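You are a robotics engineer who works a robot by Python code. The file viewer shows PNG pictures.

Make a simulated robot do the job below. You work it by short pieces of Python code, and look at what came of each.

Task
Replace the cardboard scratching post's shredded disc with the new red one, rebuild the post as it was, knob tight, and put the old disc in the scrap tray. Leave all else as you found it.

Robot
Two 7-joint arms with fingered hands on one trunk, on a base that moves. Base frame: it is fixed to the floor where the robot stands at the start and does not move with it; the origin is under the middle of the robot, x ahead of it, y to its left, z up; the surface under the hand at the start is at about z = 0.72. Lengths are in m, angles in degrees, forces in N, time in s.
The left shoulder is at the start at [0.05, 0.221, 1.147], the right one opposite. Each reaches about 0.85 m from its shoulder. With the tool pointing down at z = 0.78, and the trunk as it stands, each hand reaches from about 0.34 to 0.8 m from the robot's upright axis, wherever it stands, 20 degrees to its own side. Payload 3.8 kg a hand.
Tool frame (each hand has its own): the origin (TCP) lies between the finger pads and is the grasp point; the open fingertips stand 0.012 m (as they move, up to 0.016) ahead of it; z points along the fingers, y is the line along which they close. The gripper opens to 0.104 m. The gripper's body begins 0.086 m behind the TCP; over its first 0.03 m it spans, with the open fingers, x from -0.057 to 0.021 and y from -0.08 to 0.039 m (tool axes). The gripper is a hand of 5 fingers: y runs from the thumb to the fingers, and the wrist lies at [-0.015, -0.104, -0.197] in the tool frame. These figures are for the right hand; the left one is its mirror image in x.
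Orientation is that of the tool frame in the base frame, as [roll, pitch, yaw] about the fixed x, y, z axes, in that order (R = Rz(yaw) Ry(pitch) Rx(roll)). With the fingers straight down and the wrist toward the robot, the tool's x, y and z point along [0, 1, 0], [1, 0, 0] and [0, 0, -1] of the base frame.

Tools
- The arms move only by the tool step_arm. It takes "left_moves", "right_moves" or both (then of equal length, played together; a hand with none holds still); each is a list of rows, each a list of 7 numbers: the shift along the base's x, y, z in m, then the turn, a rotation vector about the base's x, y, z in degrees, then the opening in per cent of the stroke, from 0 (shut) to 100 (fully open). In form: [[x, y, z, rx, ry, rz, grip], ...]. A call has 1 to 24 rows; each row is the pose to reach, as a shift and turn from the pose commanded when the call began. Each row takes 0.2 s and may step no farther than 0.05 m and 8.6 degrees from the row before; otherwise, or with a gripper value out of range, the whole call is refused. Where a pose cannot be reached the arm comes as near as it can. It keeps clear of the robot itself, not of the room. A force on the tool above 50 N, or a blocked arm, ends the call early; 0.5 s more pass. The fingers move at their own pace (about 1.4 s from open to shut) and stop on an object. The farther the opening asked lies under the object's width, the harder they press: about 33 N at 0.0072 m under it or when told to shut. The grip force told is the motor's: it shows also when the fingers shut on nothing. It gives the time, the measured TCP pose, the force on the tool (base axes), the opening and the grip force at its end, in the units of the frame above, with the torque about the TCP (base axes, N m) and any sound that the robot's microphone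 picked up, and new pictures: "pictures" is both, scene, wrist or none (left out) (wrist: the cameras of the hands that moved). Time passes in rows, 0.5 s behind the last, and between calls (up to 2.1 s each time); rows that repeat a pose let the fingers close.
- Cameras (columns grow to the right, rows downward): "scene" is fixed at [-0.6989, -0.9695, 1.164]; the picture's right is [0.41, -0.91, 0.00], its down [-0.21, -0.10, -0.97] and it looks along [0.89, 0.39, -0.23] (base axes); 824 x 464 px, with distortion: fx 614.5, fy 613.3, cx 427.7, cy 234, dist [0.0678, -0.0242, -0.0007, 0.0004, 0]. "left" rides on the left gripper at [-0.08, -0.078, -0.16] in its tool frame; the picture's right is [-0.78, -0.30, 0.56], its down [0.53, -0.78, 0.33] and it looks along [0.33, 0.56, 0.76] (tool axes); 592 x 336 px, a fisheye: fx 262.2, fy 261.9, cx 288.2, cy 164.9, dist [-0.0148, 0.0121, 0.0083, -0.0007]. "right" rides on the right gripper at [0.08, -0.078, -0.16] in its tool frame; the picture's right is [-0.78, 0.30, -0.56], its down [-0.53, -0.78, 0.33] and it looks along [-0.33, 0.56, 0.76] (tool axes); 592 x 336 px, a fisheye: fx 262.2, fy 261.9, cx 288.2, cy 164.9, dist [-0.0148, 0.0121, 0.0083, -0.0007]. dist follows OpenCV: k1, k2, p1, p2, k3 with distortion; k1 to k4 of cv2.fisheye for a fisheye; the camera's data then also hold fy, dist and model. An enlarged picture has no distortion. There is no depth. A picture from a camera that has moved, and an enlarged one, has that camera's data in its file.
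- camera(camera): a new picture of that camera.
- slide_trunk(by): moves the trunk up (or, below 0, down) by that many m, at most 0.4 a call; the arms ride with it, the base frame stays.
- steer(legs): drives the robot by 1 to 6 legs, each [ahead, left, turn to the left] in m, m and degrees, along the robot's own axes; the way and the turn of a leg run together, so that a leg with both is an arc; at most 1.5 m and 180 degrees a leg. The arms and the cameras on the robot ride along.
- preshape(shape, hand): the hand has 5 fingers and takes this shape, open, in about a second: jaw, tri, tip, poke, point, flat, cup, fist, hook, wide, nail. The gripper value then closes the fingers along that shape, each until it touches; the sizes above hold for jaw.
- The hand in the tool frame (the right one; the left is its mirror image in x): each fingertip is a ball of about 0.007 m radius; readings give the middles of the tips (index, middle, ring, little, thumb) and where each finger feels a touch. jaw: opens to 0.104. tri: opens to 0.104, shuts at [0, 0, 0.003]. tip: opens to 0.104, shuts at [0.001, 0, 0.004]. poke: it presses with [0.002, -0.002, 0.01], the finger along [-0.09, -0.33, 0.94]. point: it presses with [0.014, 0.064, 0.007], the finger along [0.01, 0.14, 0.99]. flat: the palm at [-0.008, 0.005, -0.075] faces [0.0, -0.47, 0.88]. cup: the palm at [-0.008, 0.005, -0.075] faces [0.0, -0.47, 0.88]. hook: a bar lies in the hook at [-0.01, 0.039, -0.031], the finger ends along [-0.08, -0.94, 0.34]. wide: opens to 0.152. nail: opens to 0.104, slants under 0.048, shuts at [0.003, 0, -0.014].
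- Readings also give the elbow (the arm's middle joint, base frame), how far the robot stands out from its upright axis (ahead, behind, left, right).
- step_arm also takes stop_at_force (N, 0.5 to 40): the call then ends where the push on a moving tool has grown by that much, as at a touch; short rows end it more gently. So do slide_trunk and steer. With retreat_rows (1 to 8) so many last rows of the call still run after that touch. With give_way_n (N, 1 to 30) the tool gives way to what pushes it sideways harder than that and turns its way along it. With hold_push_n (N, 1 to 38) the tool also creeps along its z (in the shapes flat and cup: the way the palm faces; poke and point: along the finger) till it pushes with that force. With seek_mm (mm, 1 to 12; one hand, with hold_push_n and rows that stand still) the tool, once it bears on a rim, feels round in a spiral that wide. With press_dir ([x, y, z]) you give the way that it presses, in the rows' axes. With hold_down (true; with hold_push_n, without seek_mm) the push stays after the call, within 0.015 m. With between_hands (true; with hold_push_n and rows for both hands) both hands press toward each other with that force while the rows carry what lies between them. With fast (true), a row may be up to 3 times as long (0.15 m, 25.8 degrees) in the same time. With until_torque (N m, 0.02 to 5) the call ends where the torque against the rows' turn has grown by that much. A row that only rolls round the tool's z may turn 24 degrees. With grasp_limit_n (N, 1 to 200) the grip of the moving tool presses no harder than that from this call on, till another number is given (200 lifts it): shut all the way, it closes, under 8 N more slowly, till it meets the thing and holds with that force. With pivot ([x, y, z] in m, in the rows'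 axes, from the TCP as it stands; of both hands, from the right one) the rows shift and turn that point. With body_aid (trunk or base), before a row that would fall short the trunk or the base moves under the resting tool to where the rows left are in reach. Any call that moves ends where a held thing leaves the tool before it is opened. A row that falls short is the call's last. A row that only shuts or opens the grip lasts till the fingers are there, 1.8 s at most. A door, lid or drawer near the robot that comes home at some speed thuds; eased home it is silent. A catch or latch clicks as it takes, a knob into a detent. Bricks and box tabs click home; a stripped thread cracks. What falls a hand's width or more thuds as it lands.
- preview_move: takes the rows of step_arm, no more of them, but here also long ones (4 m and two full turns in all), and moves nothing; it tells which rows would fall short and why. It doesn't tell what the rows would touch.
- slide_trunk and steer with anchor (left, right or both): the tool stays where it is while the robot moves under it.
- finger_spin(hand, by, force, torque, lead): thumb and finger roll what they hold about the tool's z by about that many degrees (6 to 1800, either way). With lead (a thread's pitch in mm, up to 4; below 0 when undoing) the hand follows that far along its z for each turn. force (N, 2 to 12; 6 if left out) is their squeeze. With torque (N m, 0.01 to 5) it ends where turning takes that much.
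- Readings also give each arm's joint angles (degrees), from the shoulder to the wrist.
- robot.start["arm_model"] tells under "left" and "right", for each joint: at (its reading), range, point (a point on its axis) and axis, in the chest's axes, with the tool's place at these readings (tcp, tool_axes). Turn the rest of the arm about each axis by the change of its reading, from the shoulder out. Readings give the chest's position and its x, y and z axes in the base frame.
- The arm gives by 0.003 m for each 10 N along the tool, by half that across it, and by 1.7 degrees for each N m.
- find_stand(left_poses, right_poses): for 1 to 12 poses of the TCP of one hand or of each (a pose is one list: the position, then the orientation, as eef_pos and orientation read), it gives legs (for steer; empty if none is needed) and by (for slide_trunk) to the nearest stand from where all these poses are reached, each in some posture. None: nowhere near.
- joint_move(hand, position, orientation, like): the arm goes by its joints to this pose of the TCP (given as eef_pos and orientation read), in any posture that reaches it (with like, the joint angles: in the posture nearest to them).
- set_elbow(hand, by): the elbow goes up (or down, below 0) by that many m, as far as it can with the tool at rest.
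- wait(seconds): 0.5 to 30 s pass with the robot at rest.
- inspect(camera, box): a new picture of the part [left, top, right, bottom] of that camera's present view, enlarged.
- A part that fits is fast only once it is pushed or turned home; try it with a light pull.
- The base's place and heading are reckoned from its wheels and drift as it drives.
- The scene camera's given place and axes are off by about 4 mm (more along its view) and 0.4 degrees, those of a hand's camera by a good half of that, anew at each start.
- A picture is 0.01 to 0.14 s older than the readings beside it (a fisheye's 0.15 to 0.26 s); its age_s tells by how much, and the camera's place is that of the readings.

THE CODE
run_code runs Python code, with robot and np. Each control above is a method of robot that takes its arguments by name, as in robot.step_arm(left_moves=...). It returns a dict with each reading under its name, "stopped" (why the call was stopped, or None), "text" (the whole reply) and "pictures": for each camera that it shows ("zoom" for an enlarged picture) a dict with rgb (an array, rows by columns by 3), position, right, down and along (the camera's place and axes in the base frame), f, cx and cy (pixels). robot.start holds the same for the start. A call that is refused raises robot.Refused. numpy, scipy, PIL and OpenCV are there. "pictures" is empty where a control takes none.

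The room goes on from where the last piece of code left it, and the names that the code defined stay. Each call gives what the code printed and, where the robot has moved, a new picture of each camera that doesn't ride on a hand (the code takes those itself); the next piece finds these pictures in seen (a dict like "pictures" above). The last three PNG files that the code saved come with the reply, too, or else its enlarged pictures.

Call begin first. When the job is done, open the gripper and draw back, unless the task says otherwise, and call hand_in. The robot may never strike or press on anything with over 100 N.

Request:
begin()

```text
The code runs in /workdir/runs/start0.
t: 0.0
left_eef_pos: [0.4298, -0.0191, 1.0395]
left_orientation: [180.0, 0.0, 90.0]
left_wrist_force: [-0.7, -0.5, -0.6]
left_torque: [0.01, 0.01, 0.03]
left_grip_width: 0.1038
left_finger_force: 0.0
left_shape: jaw
left_fingertips: [[-0.0061, 0.0581, 0.0028], [0.0109, 0.0592, 0.0034], [0.0281, 0.0597, 0.0004], [0.0429, 0.0572, -0.0192], [0.0005, -0.0593, 0.0017]]
left_joint angles: [83.5, 18.7, -61.6, 119.0, 47.3, -115.2, 77.7]
left_elbow: [0.3281, 0.2895, 1.09]
right_eef_pos: [0.3233, -0.4618, 1.0721]
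right_orientation: [-179.9, 0.0, 90.0]
right_wrist_force: [0.4, 0.0, 0.1]
right_torque: [0.01, 0.0, 0.03]
right_grip_width: 0.1036
right_finger_force: 0.1
right_shape: jaw
right_fingertips: [[0.0056, 0.0586, 0.0027], [-0.0111, 0.0585, 0.0051], [-0.0281, 0.0587, -0.0002], [-0.0426, 0.0565, -0.0189], [0.0002, -0.0589, 0.0019]]
right_joint angles: [64.8, 137.8, -50.9, 127.2, 120.3, -50.0, -3.8]
right_elbow: [-0.1061, -0.4366, 1.2762]
trunk travel left (down, up): [-0.225, 0.231]
robot x, y, heading: [0.0003, -0.0012, -0.0]
stands out: [0.506, 0.316, 0.358, 0.525]
chest position: [0.0108, 0.0009, 1.1514]
chest axes: [[0.99, 0.0, -0.141], [0.0, 1.0, 0.0001], [0.141, -0.0001, 0.99]]
at 0 s; pictures: scene
```

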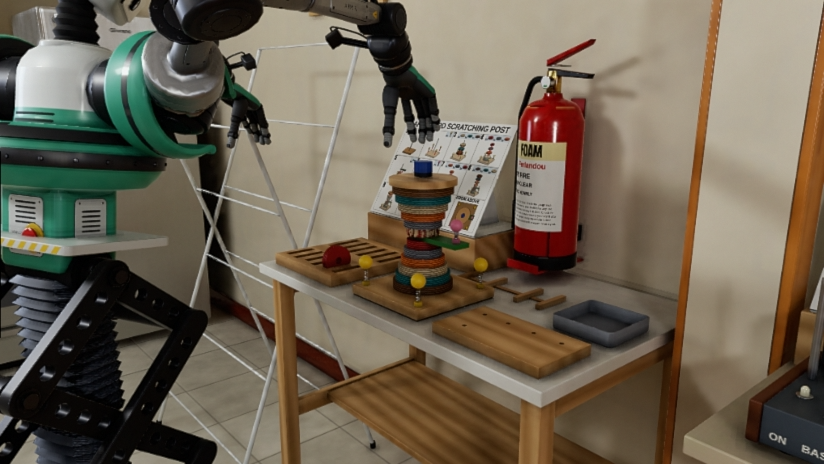

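```python
from PIL import Image
import json
print(robot.start.keys())
print(robot.start['arm_model'])
def save(p,name):
    Image.fromarray(np.asarray(p['rgb']).astype(np.uint8)).save(name)
r=robot.inspect(camera='scene',box=[350,140,510,320]); save(r['pictures']['zoom'],'a.png'); print(r['text'])
r=robot.inspect(camera='scene',box=[360,110,530,250]); save(r['pictures']['zoom'],'b.png')
r=robot.inspect(camera='scene',box=[260,220,660,400]); save(r['pictures']['zoom'],'c.png')
```

```text
dict_keys(['stopped', 'text', 't', 'left_eef_pos', 'left_orientation', 'left_wrist_force', 'left_torque', 'left_grip_width', 'left_finger_force', 'left_shape', 'left_fingertips', 'left_joint angles', 'left_elbow', 'right_eef_pos', 'right_orientation', 'right_wrist_force', 'right_torque', 'right_grip_width', 'right_finger_force', 'right_shape', 'right_fingertips', 'right_joint angles', 'right_elbow', 'trunk travel left (down, up)', 'robot x, y, heading', 'stands out', 'chest position', 'chest axes', 'pictures', 'arm_model'])
{'left': {'at': [83.45, 18.67, -61.64, 119.04, 47.31, -115.17, 77.69], 'range': [[-66.0, 170.0], [-23.0, 147.0], [-147.0, 147.0], [2.0, 144.0], [-164.0, 164.0], [-115.0, 115.0], [-172.0, 172.0]], 'point': [[0.0398, 0.1522, 0.0002], [0.0398, 0.2212, 0.0002], [0.1222, 0.2493, -0.0092], [0.3245, 0.29, -0.0183], [0.3363, 0.1935, 0.0311], [0.2995, -0.0037, 0.1286], [0.3385, -0.0037, 0.0897]], 'axis': [[0.0, -1.0, 0.0001], [0.1138, 0.0001, 0.9935], [-0.9413, -0.32, 0.1079], [0.0508, -0.4501, -0.8916], [0.165, 0.8842, -0.437], [-0.6896, -0.2134, -0.6921], [-0.7084, 0.0, 0.7058]], 'slides': [False, False, False, False, False, False, False], 'tcp': [0.4308, -0.0187, -0.052], 'tool_axes': [[-0.0001, 1.0, -0.0001], [0.99, 0.0001, 0.141], [0.141, -0.0001, -0.99]]}, 'right': {'at':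 [64.84, 137.78, -50.91, 127.24, 120.35, -49.98, -3.84], 'range': [[-66.0, 170.0], [-23.0, 147.0], [-147.0, 147.0], [2.0, 144.0], [-164.0, 164.0], [-115.0, 115.0], [-172.0, 172.0]], 'point': [[0.0398, -0.152, 0.0003], [0.0398, -0.221, 0.0003], [-0.019, -0.2799, 0.0278], [-0.1341, -0.4342, 0.1025], [-0.0322, -0.4657, 0.1254], [0.1896, -0.4771, 0.1449], [0.2286, -0.4771, 0.106]], 'axis': [[0.0, -1.0, 0.0001], [-0.425, -0.0001, -0.9052], [-0.6704, -0.6719, 0.3148], [-0.0536, 0.467, 0.8826], [0.9949, -0.0511, 0.0875], [-0.0471, -0.9978, -0.0473], [0.7085, 0.0001, -0.7058]], 'slides': [False, False, False, False, False, False, False], 'tcp': [0.3209, -0.4621, -0.0357], 'tool_axes': [[-0.0002, 1.0, -0.0001], [0.99, 0.0002, 0.1411], [0.1411, -0.0001, -0.99]]}}
2.55 times; it has an f, cx and cy of its own
at 0 s; pictures: a.png, b.png, c.png
```

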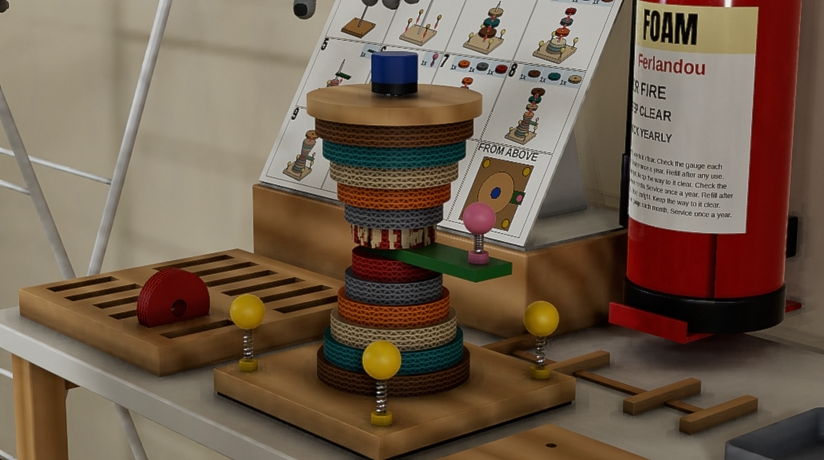

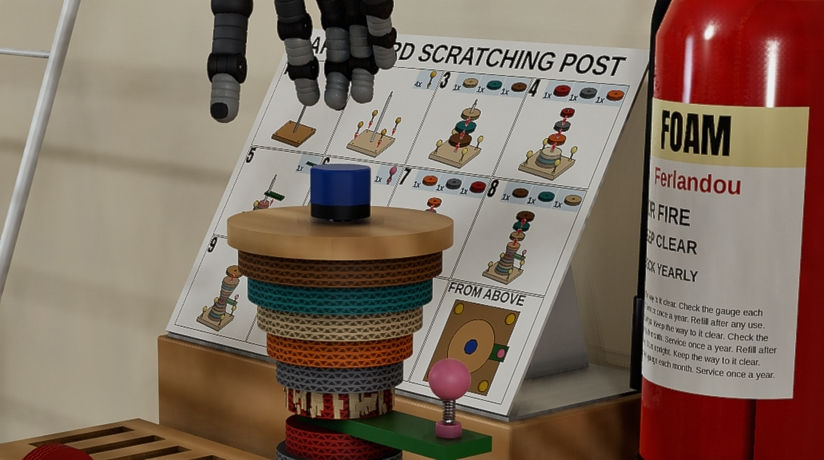

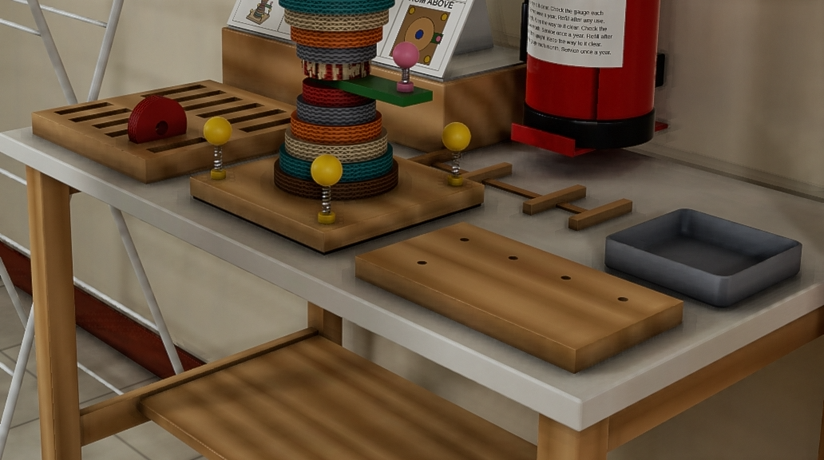

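```python
for c in ['left','right']:
    r=robot.camera(camera=c); p=r['pictures'][c]; 
    Image.fromarray(p['rgb']).resize((1184,672),Image.LANCZOS).save(c+'.png')
    print({k:v for k,v in p.items() if k!='rgb'})
r=robot.inspect(camera='scene',box=[380,150,470,300]); save(r['pictures']['zoom'],'a.png'); print({k:v for k,v in r['pictures']['zoom'].items() if k!='rgb'})
print({k:v for k,v in robot.start['pictures']['scene'].items() if k!='rgb'})
import datetime
```

```text
{'position': array([ 0.3519, -0.0986,  1.2007]), 'right': array([-0.2964, -0.7772, -0.5551]), 'down': array([-0.7772,  0.5341, -0.3327]), 'along': array([ 0.555 ,  0.3329, -0.7624]), 'f': 262.2, 'cx': 288.2, 'cy': 164.9, 'fy': 261.9, 'dist': array([-0.0148,  0.0121,  0.0083, -0.0007]), 'model': 'fisheye', 'age_s': 0.244}
{'position': array([ 0.2456, -0.3801,  1.232 ]), 'right': array([ 0.296 , -0.7761,  0.5569]), 'down': array([-0.7766, -0.535 , -0.3328]), 'along': array([ 0.5562, -0.3339, -0.761 ]), 'f': 262.2, 'cx': 288.2, 'cy': 164.9, 'fy': 261.9, 'dist': array([-0.0148,  0.0121,  0.0083, -0.0007]), 'model': 'fisheye', 'age_s': 0.191}
{'position': array([-0.6989, -0.9695,  1.164 ]), 'right': array([ 0.4057, -0.914 ,  0.    ]), 'down': array([-0.2148, -0.0953, -0.972 ]), 'along': array([ 0.8884,  0.3943, -0.235 ]), 'f': 1883.3, 'cx': 420.2, 'cy': 257.3, 'age_s': 0.033}
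{'position': array([-0.6989, -0.9695,  1.164 ]), 'right': array([ 0.4057, -0.914 ,  0.    ]), 'down': array([-0.2148, -0.0953, -0.972 ]), 'along': array([ 0.8884,  0.3943, -0.235 ]), 'f': 614.5, 'cx': 427.7, 'cy': 234.0, 'fy': 613.3, 'dist': array([ 0.0678, -0.0242, -0.0007,  0.0004,  0.    ]), 'model': 'radial', 'age_s': 0.033}
at 0 s; pictures: left.png, right.png, a.png
```

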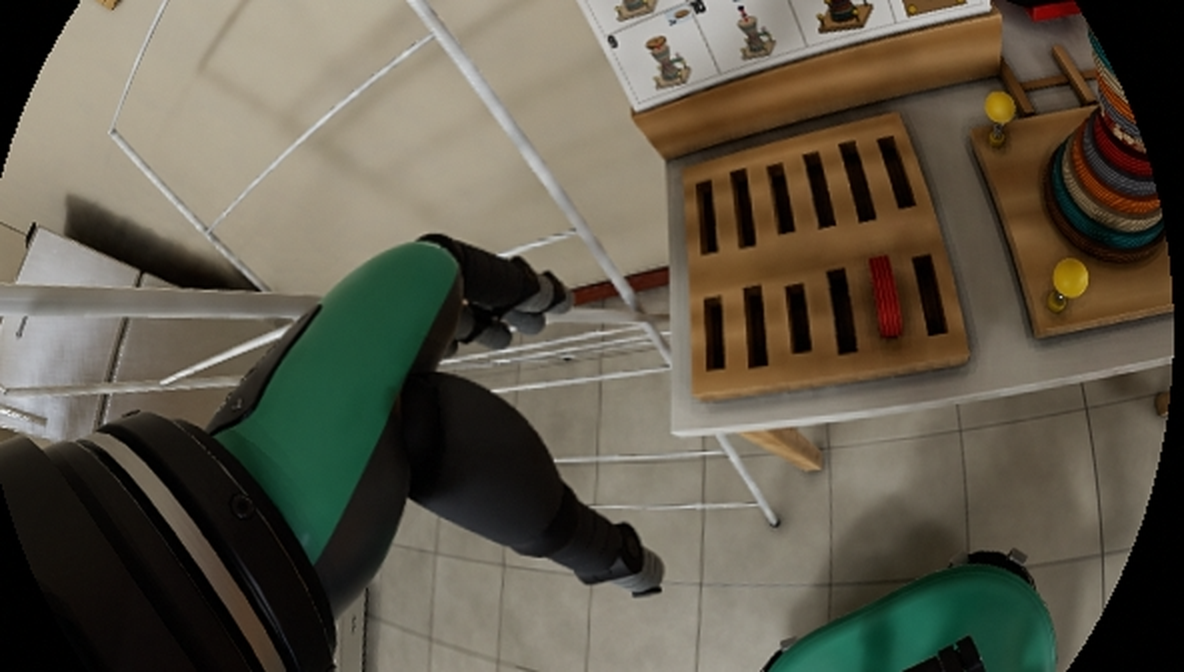

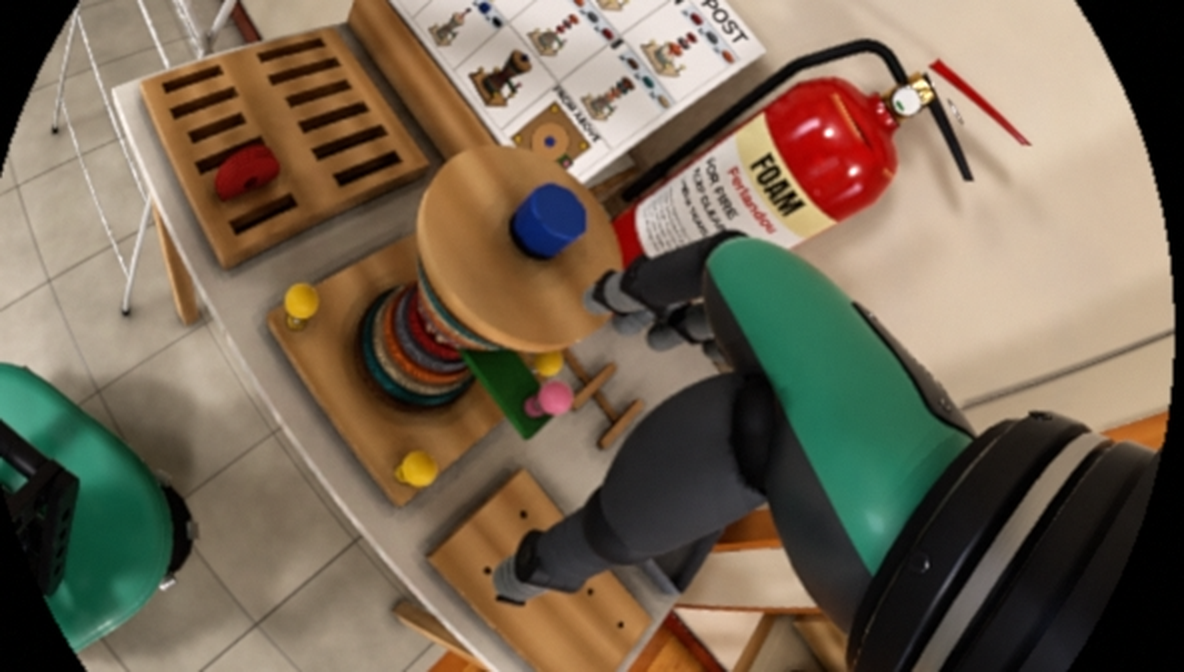

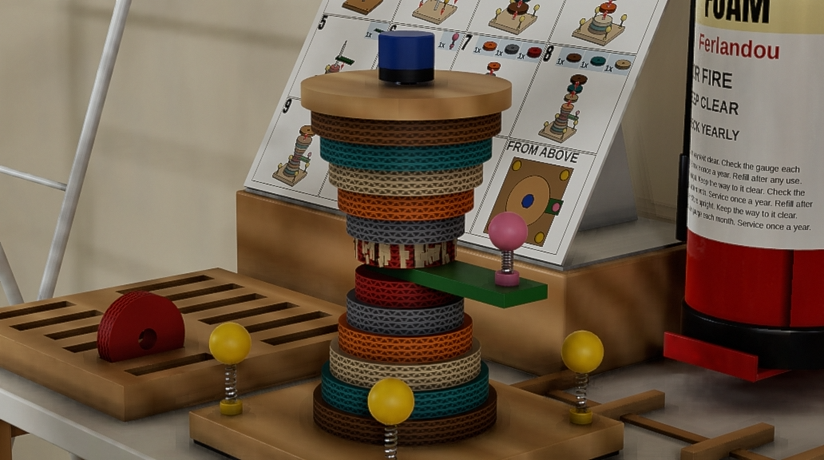

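```python
import cv2
from scipy.spatial.transform import Rotation as Rot
from scipy.optimize import least_squares
np.set_printoptions(precision=4,suppress=True,linewidth=150)
def axes(p): return np.array([p['right'],p['down'],p['along']],float)
def Kmat(p): return np.array([[p['f'],0,p['cx']],[0,p.get('fy',p['f']),p['cy']],[0,0,1.]])
def ray(p,uv):
    uv=np.array(uv,float).reshape(-1,1,2)
    m=p.get('model')
    if m=='fisheye': n=cv2.fisheye.undistortPoints(uv,Kmat(p),np.array(p['dist'],float))
    elif m=='radial': n=cv2.undistortPoints(uv,Kmat(p),np.array(p['dist'],float))
    else: n=cv2.undistortPoints(uv,Kmat(p),None)
    n=n.reshape(-1,2); d=np.c_[n,np.ones(len(n))]@axes(p)
    d/=np.linalg.norm(d,axis=1)[:,None]
    return d[0] if len(d)==1 else d
def proj(p,X):
    X=np.array(X,float).reshape(-1,3); c=(X-np.array(p['position']))@axes(p).T
    m=p.get('model')
    if m=='fisheye':
        r=np.hypot(c[:,0],c[:,1]); th=np.arctan2(r,c[:,2]); k=p['dist']
        td=th*(1+k[0]*th**2+k[1]*th**4+k[2]*th**6+k[3]*th**8)
        s=td/np.maximum(r,1e-9); uv=np.c_[c[:,0]*s*p['f']+p['cx'],c[:,1]*s*p['fy']+p['cy']]
    else:
        uv=cv2.projectPoints(c,np.zeros(3),np.zeros(3),Kmat(p),np.array(p['dist'],float) if m=='radial' else None)[0].reshape(-1,2)
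    return uv[0] if len(uv)==1 else uv
def onz(p,uv,z):
    d=np.atleast_2d(ray(p,uv)); o=np.array(p['position']); X=o+d*((z-o[2])/d[:,2])[:,None]
    return X[0] if len(X)==1 else X
def tri(obs):
    A=np.zeros((3,3)); b=np.zeros(3)
    for p,uv in obs:
        d=ray(p,uv); M=np.eye(3)-np.outer(d,d); A+=M; b+=M@np.array(p['position'])
    X=np.linalg.solve(A,b)
    return X,[float(np.linalg.norm(np.cross(X-np.array(p['position']),ray(p,uv)))) for p,uv in obs]
def zoom(cam,box,name=None):
    r=robot.inspect(camera=cam,box=[int(b) for b in box]); p=r['pictures']['zoom']
    if name: save(p,name)
    return p
def cam(c,name=None,sc=2):
    p=robot.camera(camera=c)['pictures'][c]
    if name:
        im=Image.fromarray(p['rgb']); im.resize((im.width*sc,im.height*sc),Image.LANCZOS).save(name)
    return p
S0=cam('scene'); L0=cam('left'); R0=cam('right')
Z1=zoom('scene',[380,150,470,300])
# knob top, yellow balls, pink ball
print('knob',tri([(Z1,(406,33)),(R0,(556/2,210/2))]))
print('ball nearleft',tri([(Z1,(229,342)),(R0,(301/2,300/2)),(L0,(1070/2,277/2))]))
print('ball nearright',tri([(Z1,(390,400)),(R0,(419/2,468/2))]))
print('ball farright',tri([(Z1,(582,351)),(R0,(547/2,362/2))]))
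print('pink',tri([(Z1,(508,231)),(R0,(556/2,397/2))]))
print('table corner',tri([(S0,(259,264)),(R0,(113/2,90/2)),(L0,(672/2,433/2))]))
print('rack corner NL',tri([(S0,(276,254)),(R0,(139/2,81/2)),(L0,(694/2,400/2))]))
ZR=zoom('right',[190,60,330,200],'a.png')
ZL=zoom('left',[330,40,500,210],'b.png')
ZS=zoom('scene',[370,115,520,245],'c.png')
```

```text
knob (array([ 0.475 , -0.4371,  1.0098]), [0.0008917977952596674, 0.0008917977952599056])
ball nearleft (array([ 0.4242, -0.3209,  0.7921]), [0.0021388259848025264, 0.0035391636264251887, 0.002711714283266046])
ball nearright (array([ 0.3509, -0.4819,  0.7895]), [0.00031201709526714296, 0.00031201709526750075])
ball farright (array([ 0.5141, -0.5564,  0.7876]), [0.0004183139182514308, 0.00041831391825124025])
pink (array([ 0.4286, -0.5332,  0.8904]), [0.0010657491194275932, 0.001065749119427573])
table corner (array([0.5298, 0.0574, 0.7131]), [0.0027684592345790303, 0.0044401031454439945, 0.0018994361132984492])
rack corner NL (array([0.5401, 0.0136, 0.7435]), [0.006106572828519664, 0.006694229432998884, 0.0023360236261645473])
at 0 s; pictures: a.png, b.png, c.png
```

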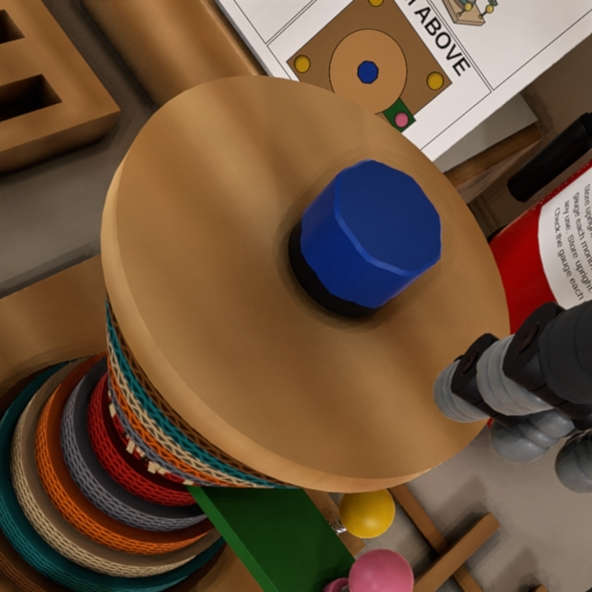

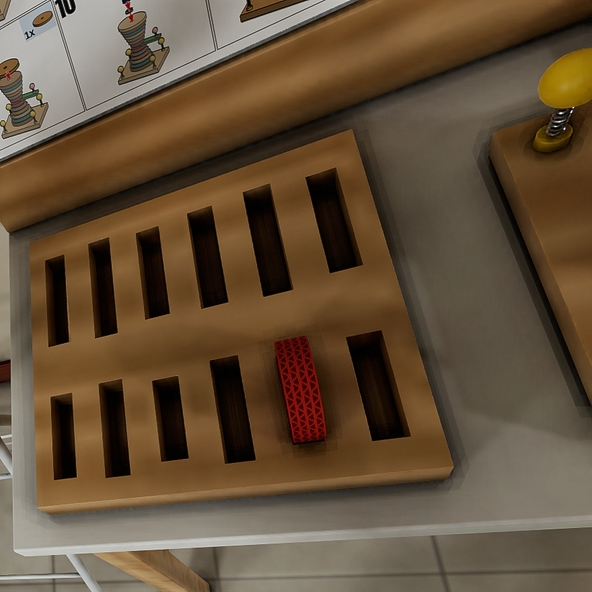

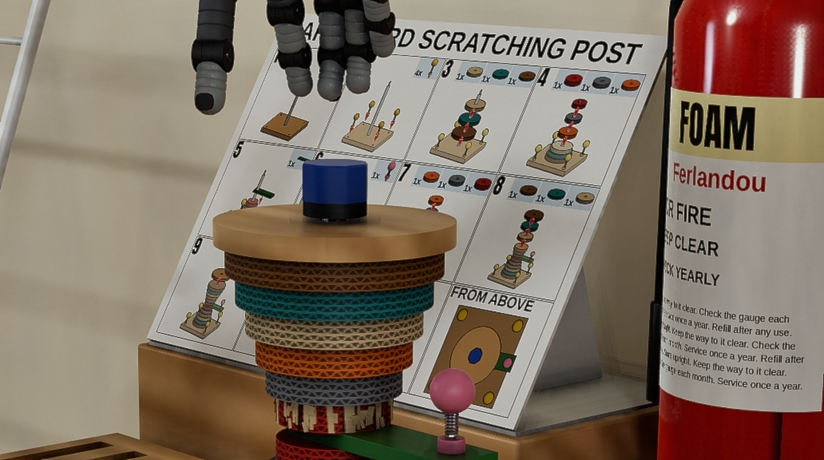

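```python
def topmap(p,z,x0,x1,y0,y1,res=0.001,grid=0.05):
    xs=np.arange(x1,x0,-res); ys=np.arange(y1,y0,-res)
    X,Y=np.meshgrid(xs,ys,indexing='ij'); P=np.c_[X.ravel(),Y.ravel(),np.full(X.size,z)]
    uv=proj(p,P).reshape(len(xs),len(ys),2).astype(np.float32)
    im=cv2.remap(np.ascontiguousarray(p['rgb']),uv[...,0],uv[...,1],cv2.INTER_CUBIC)
    if grid:
        ov=im.copy()
        for x in np.arange(np.ceil(x0/grid)*grid,x1,grid):
            r=int(round((x1-x)/res)); cv2.line(ov,(0,r),(im.shape[1],r),(0,255,255),1); cv2.putText(im,'%.2f'%x,(0,r-2),0,0.4,(255,255,0),1)
        for y in np.arange(np.ceil(y0/grid)*grid,y1,grid):
            c=int(round((y1-y)/res)); cv2.line(ov,(c,0),(c,im.shape[0]),(0,255,255),1); cv2.putText(im,'%.2f'%y,(c+2,10),0,0.4,(255,255,0),1)
        im=cv2.addWeighted(im,0.75,ov,0.25,0)
    return im
Image.fromarray(topmap(R0,0.745,0.15,0.95,-1.05,0.1)).save('a.png')
Image.fromarray(topmap(S0,0.745,0.15,0.95,-1.05,0.1)).save('b.png')
Z=zoom('right',[190,0,390,100],'c.png')
```

```text
at 0 s; pictures: a.png, b.png, c.png
```

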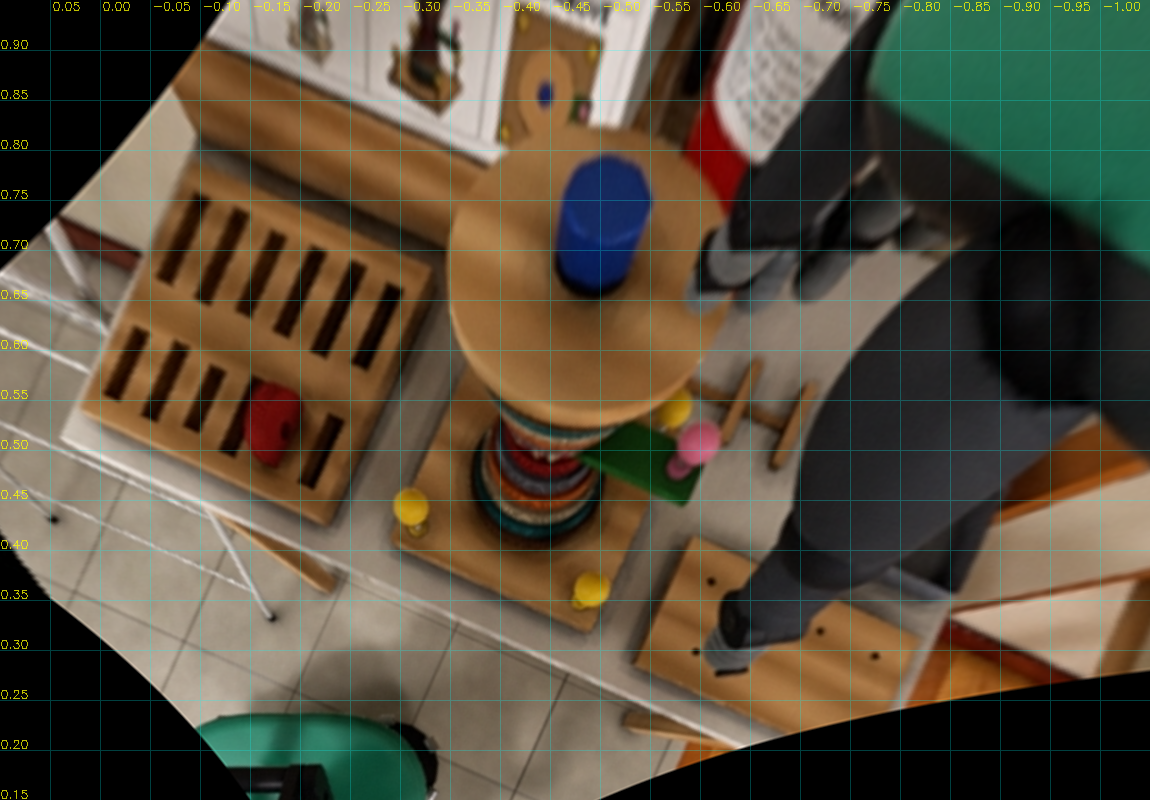

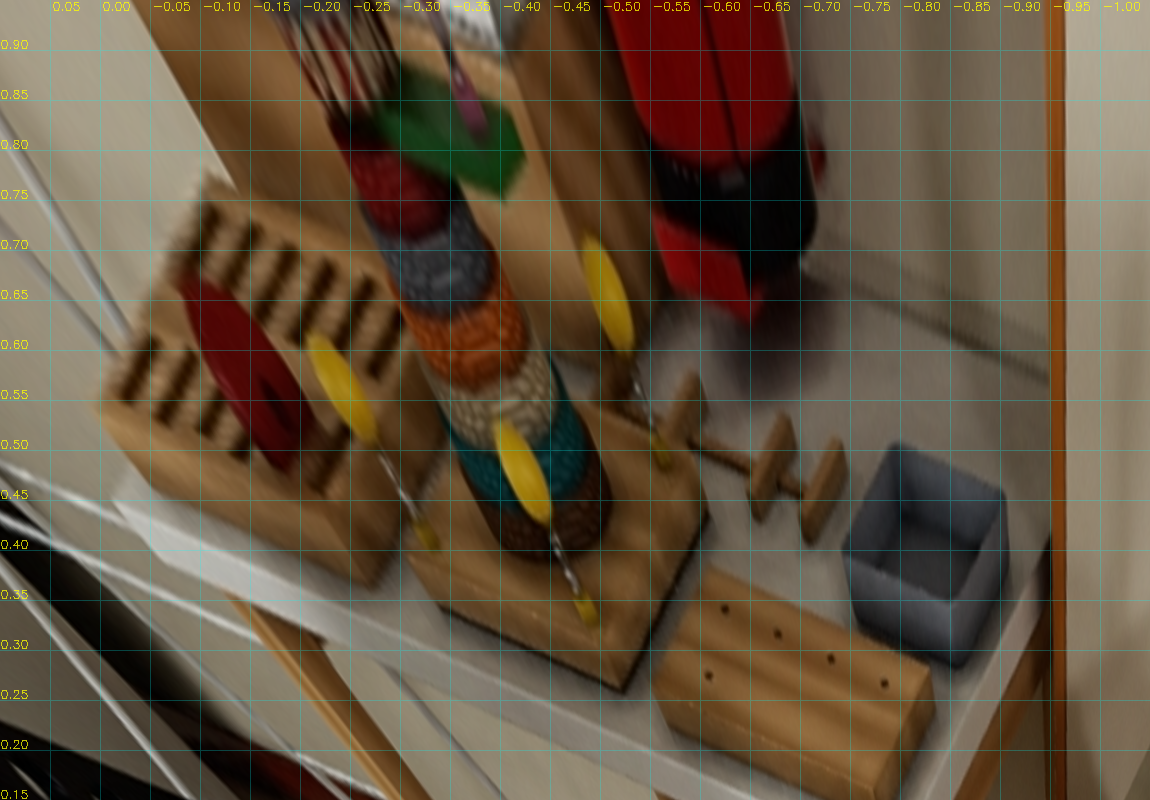

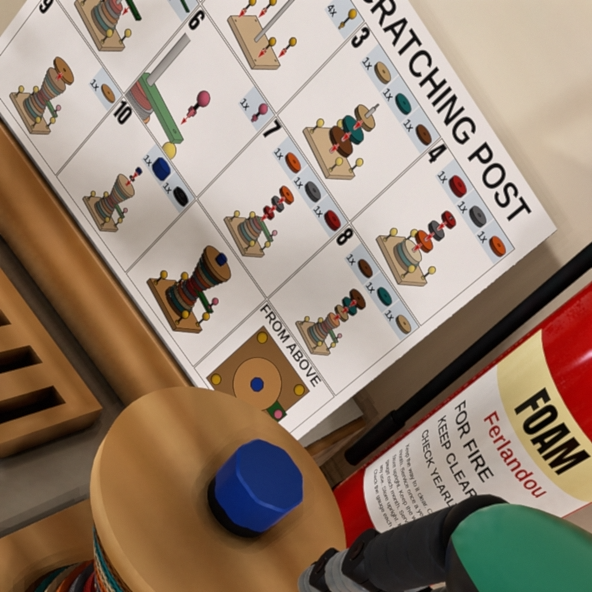

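```python
ST={'r':robot.start}
def upd(r):
    if 'right_eef_pos' in r: ST['r']=r
    return r
def pose(h,r=None):
    r=r or ST['r']; return np.array(r[h+'_eef_pos'],float),Rot.from_euler('xyz',r[h+'_orientation'],degrees=True).as_matrix()
def eul(R): return Rot.from_matrix(R).as_euler('xyz',degrees=True)
def rv(v): return Rot.from_rotvec(np.radians(v)).as_matrix()
def Rz(a): return rv([0,0,a])
RD=np.array([[0,1,0],[1,0,0],[0,0,-1.]]).T
def Rtool(yaw,alpha=0,h='right',pitch=0):
    # yaw: heading of tool y ; alpha: index side up ; pitch: finger side up
    s=1 if h=='right' else -1
    return Rz(yaw)@rv([s*alpha,0,0])@rv([0,-pitch,0])@RD
GR={'left':100.,'right':100.}
def brief(r,h):
    print(h,'t',r['t'],'stop:',r['stopped'],'p',r[h+'_eef_pos'],'o',r[h+'_orientation'],'F',r[h+'_wrist_force'],'T',r[h+'_torque'],'w',r[h+'_grip_width'],'ff',r[h+'_finger_force'])
    ex=[l for l in r['text'].split('\n') if not any(l.startswith(k) for k in ['t:','left_eef','right_eef','left_ori','right_ori','left_wrist_force:','right_wrist_force:','left_torque:','right_torque:','left_grip_w','right_grip_w','left_finger','right_finger','left_shape','right_shape','left_joint','right_joint','left_elbow','right_elbow','trunk travel','robot x','stands out','chest'])]
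    if ex: print('   ',' | '.join(ex))
def rows_to(h,p,R=None,g=None,step=0.03,astep=6,n=None):
    p0,R0_=pose(h); d=np.array(p,float)-p0
    w=np.zeros(3) if R is None else np.degrees(Rot.from_matrix(R@R0_.T).as_rotvec())
    n=n or int(max(1,np.ceil(np.linalg.norm(d)/step),np.ceil(np.linalg.norm(w)/astep)))
    g=GR[h] if g is None else g
    return [list(d*(i+1)/n)+list(w*(i+1)/n)+[g] for i in range(n)]
def arm(h,rows,quiet=False,**k):
    rows=[[float(x) for x in r] for r in rows]
    r=upd(robot.step_arm(**{h+'_moves':rows},**k)); GR[h]=rows[-1][6]
    if not quiet or r['stopped']: brief(r,h)
    return r
def preview(h,p,R=None):
    rows=rows_to(h,p,R,step=0.05,astep=8.5)
    if len(rows)>24: rows=rows_to(h,p,R,n=24)
    return robot.preview_move(**{h+'_moves':[[float(x) for x in r] for r in rows]})
def goto(h,p,R=None,g=None,step=0.03,astep=6,quiet=False,**k):
    while True:
        rows=rows_to(h,p,R,g,step,astep)
        r=arm(h,rows[:24],quiet=quiet or len(rows)>24,**k)
        if len(rows)<=24 or r['stopped']: return r
        ST['guard']=ST.get('guard',0)+1
        if ST['guard']>4: ST['guard']=0; print('guard'); return r
# stack profile from scene zoom
Zs=zoom('scene',[355,150,495,300])
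ax=np.array([0.472,-0.439])
Zh=zoom('scene',[385,155,465,255],'a.png')
def zat(p,uv,r):
    # height of the point on the near side of a cylinder radius r
    d=ray(p,uv); o=np.array(p['position']); a=d[:2]@d[:2]; b=2*d[:2]@(o[:2]-ax); c=(o[:2]-ax)@(o[:2]-ax)-r*r
    t=(-b-np.sqrt(max(b*b-4*a*c,0)))/(2*a); return (o+t*d)[2]
for n,v,r in [('cap top',97,.072),('cap bot',120,.072),('brown bot',146,.0655),('teal bot',172,.0595),('beige bot',197,.0535),('orange bot',221,.0475),('grey bot',245,.041),('red bot',269,.035),('lred top',282,.035),('lred bot',308,.035),('lbrown bot',443,.0655),('washer bot',84,.019),('washer top',71,.019),('knob top',38,.019)]:
    print(n,round(zat(Z1,(406,v),r),4))
print(Rtool(0,27),eul(Rtool(0)))
print(preview('right',[0.472,-0.439,1.06],Rtool(-24))['text'])
```

```text
cap top 0.9777
cap bot 0.9626
brown bot 0.9443
teal bot 0.9257
beige bot 0.9076
orange bot 0.8898
grey bot 0.8717
red bot 0.8534
lred top 0.8443
lred bot 0.8258
lbrown bot 0.7386
washer bot 0.9785
washer top 0.9873
knob top 1.0096
[[ 0.     1.     0.   ]
 [ 0.891  0.     0.454]
 [ 0.454  0.    -0.891]] [180.   0.  90.]
every row is in reach
right fingertips at the last pose, as now bent (base frame): [[0.528, -0.457, 1.057], [0.522, -0.473, 1.056], [0.515, -0.489, 1.06], [0.507, -0.502, 1.079], [0.418, -0.415, 1.057]]
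at 0 s; pictures: scene, a.png
```

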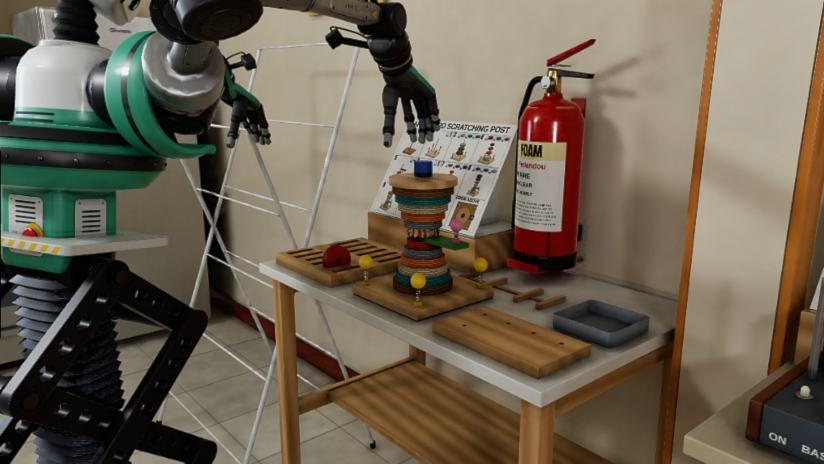

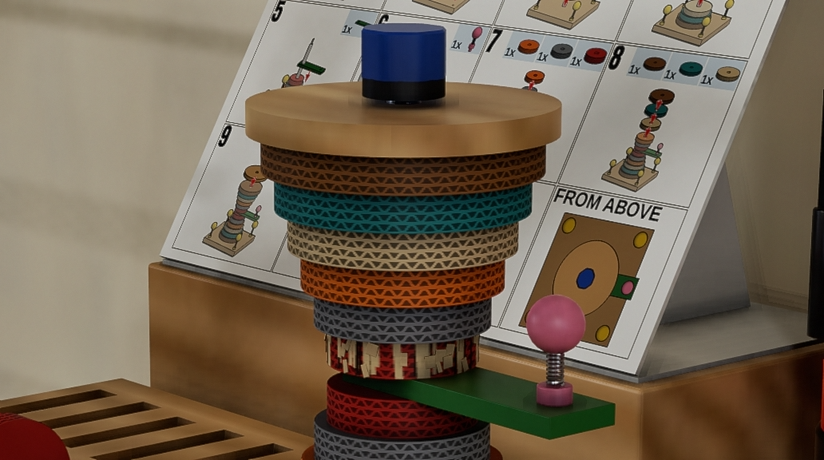

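```python
r=goto('right',[0.33,-0.46,1.09],Rtool(-24))
TIPS={}
ims=[]
for sh in ['wide','tri','tip']:
    r=upd(robot.preshape(shape=sh,hand='right'))
    print(sh,r['right_grip_width'],r['right_fingertips'])
    for g in ([100,90,80,70,60,50,40] if sh=='wide' else [100,70,35]):
        r=arm('right',[[0,0,0,0,0,0,g]],quiet=True)
        TIPS[sh,g]=np.array(r['right_fingertips']); print(' ',g,r['right_grip_width'],r['right_fingertips'])
        if (sh,g) in [('wide',100),('tri',70),('tip',70)]:
            zoom('scene',[340,30,480,170],sh+'.png')
r=upd(robot.preshape(shape='jaw',hand='right')); GR['right']=100
```

```text
right t 1.4 stop: None p [0.3312, -0.4602, 1.0904] o [179.5, 0.0, 66.1] F [1.1, 0.1, -0.3] T [0.01, -0.02, -0.02] w 0.1036 ff 0.0
    right joints allow a turn about the tool's z of: [150.0, -120.0]
wide 0.1514 [[0.0054, 0.0827, -0.0139], [-0.011, 0.0825, -0.0128], [-0.0281, 0.079, -0.0134], [-0.0449, 0.0759, -0.0354], [-0.0005, -0.0827, -0.0136]]
  100 0.152 [[0.0054, 0.0827, -0.0139], [-0.0106, 0.0826, -0.0122], [-0.0275, 0.0831, -0.0167], [-0.0447, 0.0772, -0.0363], [-0.0012, -0.0844, -0.015]]
  90 0.1364 [[0.0061, 0.0743, -0.0074], [-0.0104, 0.0752, -0.0066], [-0.0284, 0.0755, -0.0109], [-0.0431, 0.0686, -0.0285], [0.0001, -0.0751, -0.0066]]
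  80 0.1226 [[0.0062, 0.0676, -0.0024], [-0.0104, 0.0681, -0.0008], [-0.027, 0.0683, -0.0042], [-0.0436, 0.0665, -0.025], [-0.0006, -0.0684, -0.0036]]
  70 0.0979 [[0.0061, 0.06, 0.0014], [-0.0104, 0.0599, 0.0042], [-0.0262, 0.0614, -0.0001], [-0.0427, 0.0583, -0.02], [0.0003, -0.06, 0.0011]]
  60 0.0927 [[0.0066, 0.0473, 0.0059], [-0.0113, 0.0533, 0.0043], [-0.0269, 0.0535, 0.0], [-0.0434, 0.0538, -0.017], [-0.0004, -0.0454, 0.0042]]
  50 0.0749 [[0.0064, 0.0461, 0.0039], [-0.0113, 0.0444, 0.0039], [-0.026, 0.0464, 0.0002], [-0.0428, 0.048, -0.0144], [0.0, -0.0436, 0.0027]]
  40 0.0618 [[0.0063, 0.0369, 0.0032], [-0.0107, 0.0367, 0.0043], [-0.0269, 0.0381, -0.0006], [-0.0436, 0.0406, -0.0117], [0.0006, -0.0383, 0.0033]]
tri 0.0978 [[0.009, 0.0585, 0.0034], [-0.0091, 0.0588, 0.0043], [-0.0255, -0.0079, -0.0513], [-0.037, -0.0088, -0.057], [0.0002, -0.0588, 0.0018]]
  100 0.0983 [[0.009, 0.0585, 0.0034], [-0.0091, 0.0588, 0.0043], [-0.0245, -0.0069, -0.0549], [-0.0355, -0.0079, -0.0618], [-0.0002, -0.0607, 0.0008]]
  70 0.074 [[0.0087, 0.043, 0.0042], [-0.0093, 0.0426, 0.0047], [-0.0245, -0.0069, -0.0549], [-0.0363, -0.0074, -0.0611], [0.0003, -0.0441, 0.0034]]
  35 0.0349 [[0.0089, 0.0246, 0.0041], [-0.0089, 0.0253, 0.0028], [-0.0247, -0.0068, -0.0566], [-0.0361, -0.008, -0.0622], [0.0006, -0.0259, 0.0033]]
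tip 0.0973 [[0.0013, 0.0574, 0.0008], [-0.0094, -0.0048, -0.0438], [-0.0247, -0.0068, -0.0552], [-0.0374, -0.0083, -0.061], [0.0003, -0.059, 0.0025]]
  100 0.0989 [[0.0013, 0.0574, 0.0008], [-0.009, -0.003, -0.0467], [-0.0247, -0.0068, -0.0552], [-0.0374, -0.0083, -0.061], [0.0, -0.0604, 0.0017]]
  70 0.0734 [[0.0003, 0.043, 0.0048], [-0.0091, -0.004, -0.0473], [-0.0247, -0.0068, -0.0552], [-0.0364, -0.0079, -0.0621], [-0.0002, -0.0429, 0.003]]
  35 0.0327 [[0.0008, 0.0206, 0.0031], [-0.0086, -0.0037, -0.0485], [-0.0242, -0.0065, -0.0564], [-0.0369, -0.0086, -0.0619], [0.0004, -0.0228, 0.0025]]
at 19 s; pictures: scene, wide.png, tri.png, tip.png
```

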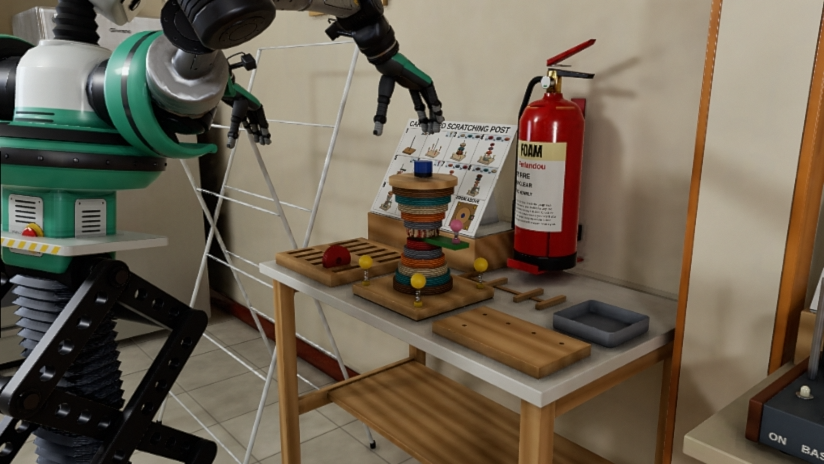

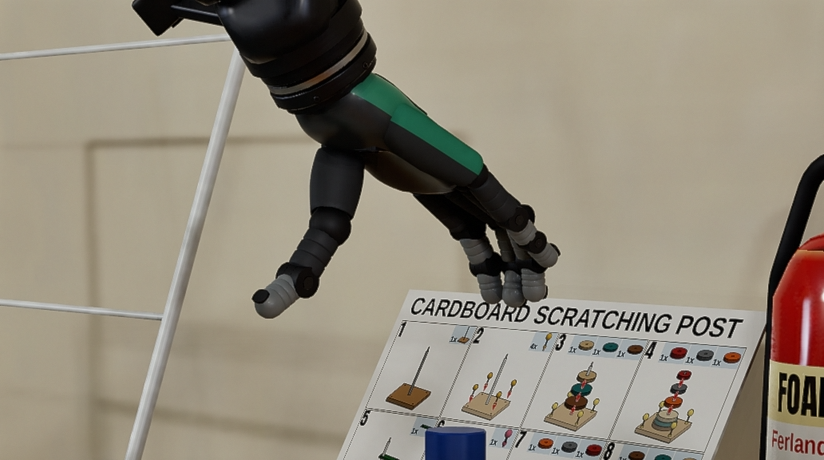

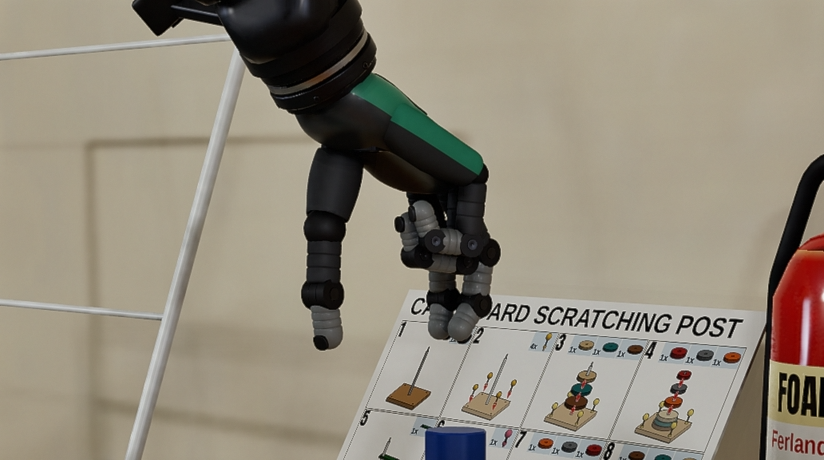

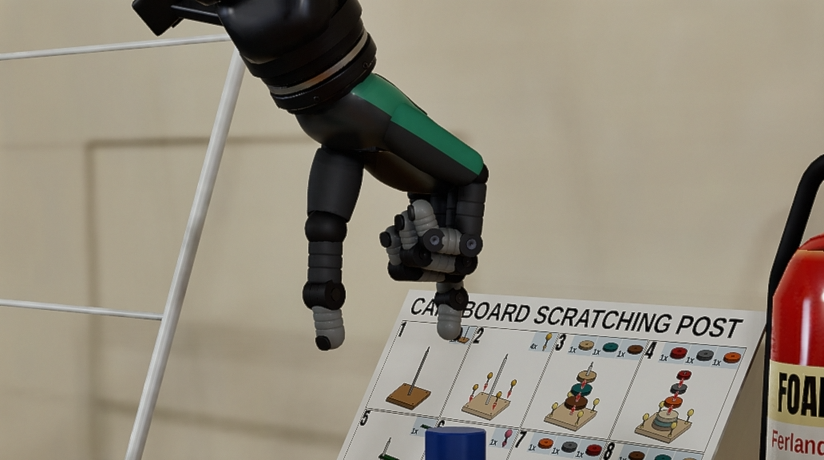

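```python
r=goto('left',[0.41,0.03,1.11])
r=upd(robot.steer(legs=[[0,0,-24.4],[0.02,-0.19,0]]))
print(r['text'])
cam('left','a.png'); cam('right','b.png')
```

```text
left t 20.5 stop: None p [0.4101, 0.0299, 1.1112] o [180.0, 0.0, 90.0] F [0.5, -0.1, 0.2] T [0.01, 0.01, -0.02] w 0.1038 ff 0.1
    left joints allow a turn about the tool's z of: [220.0, -130.0]
t: 23.9
left_eef_pos: [0.3256, -0.3236, 1.1109]
left_orientation: [-179.9, -0.1, 65.6]
left_wrist_force: [-0.1, 0.2, -0.3]
left_torque: [0.02, 0.01, -0.01]
left_grip_width: 0.1038
left_finger_force: 0.1
left_shape: jaw
left_fingertips: [[-0.0061, 0.0581, 0.0028], [0.0109, 0.0592, 0.0034], [0.0281, 0.0597, 0.0004], [0.0429, 0.0572, -0.0192], [0.0005, -0.0593, 0.0017]]
left_joint angles: [96.6, 28.1, -58.8, 122.9, 65.4, -115.3, 79.8]
left_elbow: [0.3694, -0.0031, 1.1576]
right_eef_pos: [0.0495, -0.7365, 1.0902]
right_orientation: [-180.0, -0.1, 41.9]
right_wrist_force: [0.7, 1.3, -0.1]
right_torque: [0.01, 0.01, 0.0]
right_grip_width: 0.1037
right_finger_force: 0.0
right_shape: jaw
right_fingertips: [[0.0062, 0.0586, 0.0022], [-0.0105, 0.059, 0.0043], [-0.027, 0.0596, 0.0009], [-0.0432, 0.0564, -0.0186], [-0.0001, -0.0589, 0.0021]]
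right_joint angles: [66.5, 134.2, -44.0, 131.7, 99.9, -59.8, 35.9]
right_elbow: [-0.3338, -0.5402, 1.267]
trunk travel left (down, up): [-0.226, 0.23]
robot x, y, heading: [-0.0595, -0.1757, -24.3]
stands out: [0.487, 0.348, 0.398, 0.534]
chest position: [-0.0502, -0.1848, 1.1525]
chest axes: [[0.9021, -0.4081, -0.1399], [0.4124, 0.911, 0.0014], [0.1269, -0.059, 0.9902]]
at 24 s; pictures: scene, a.png, b.png
```

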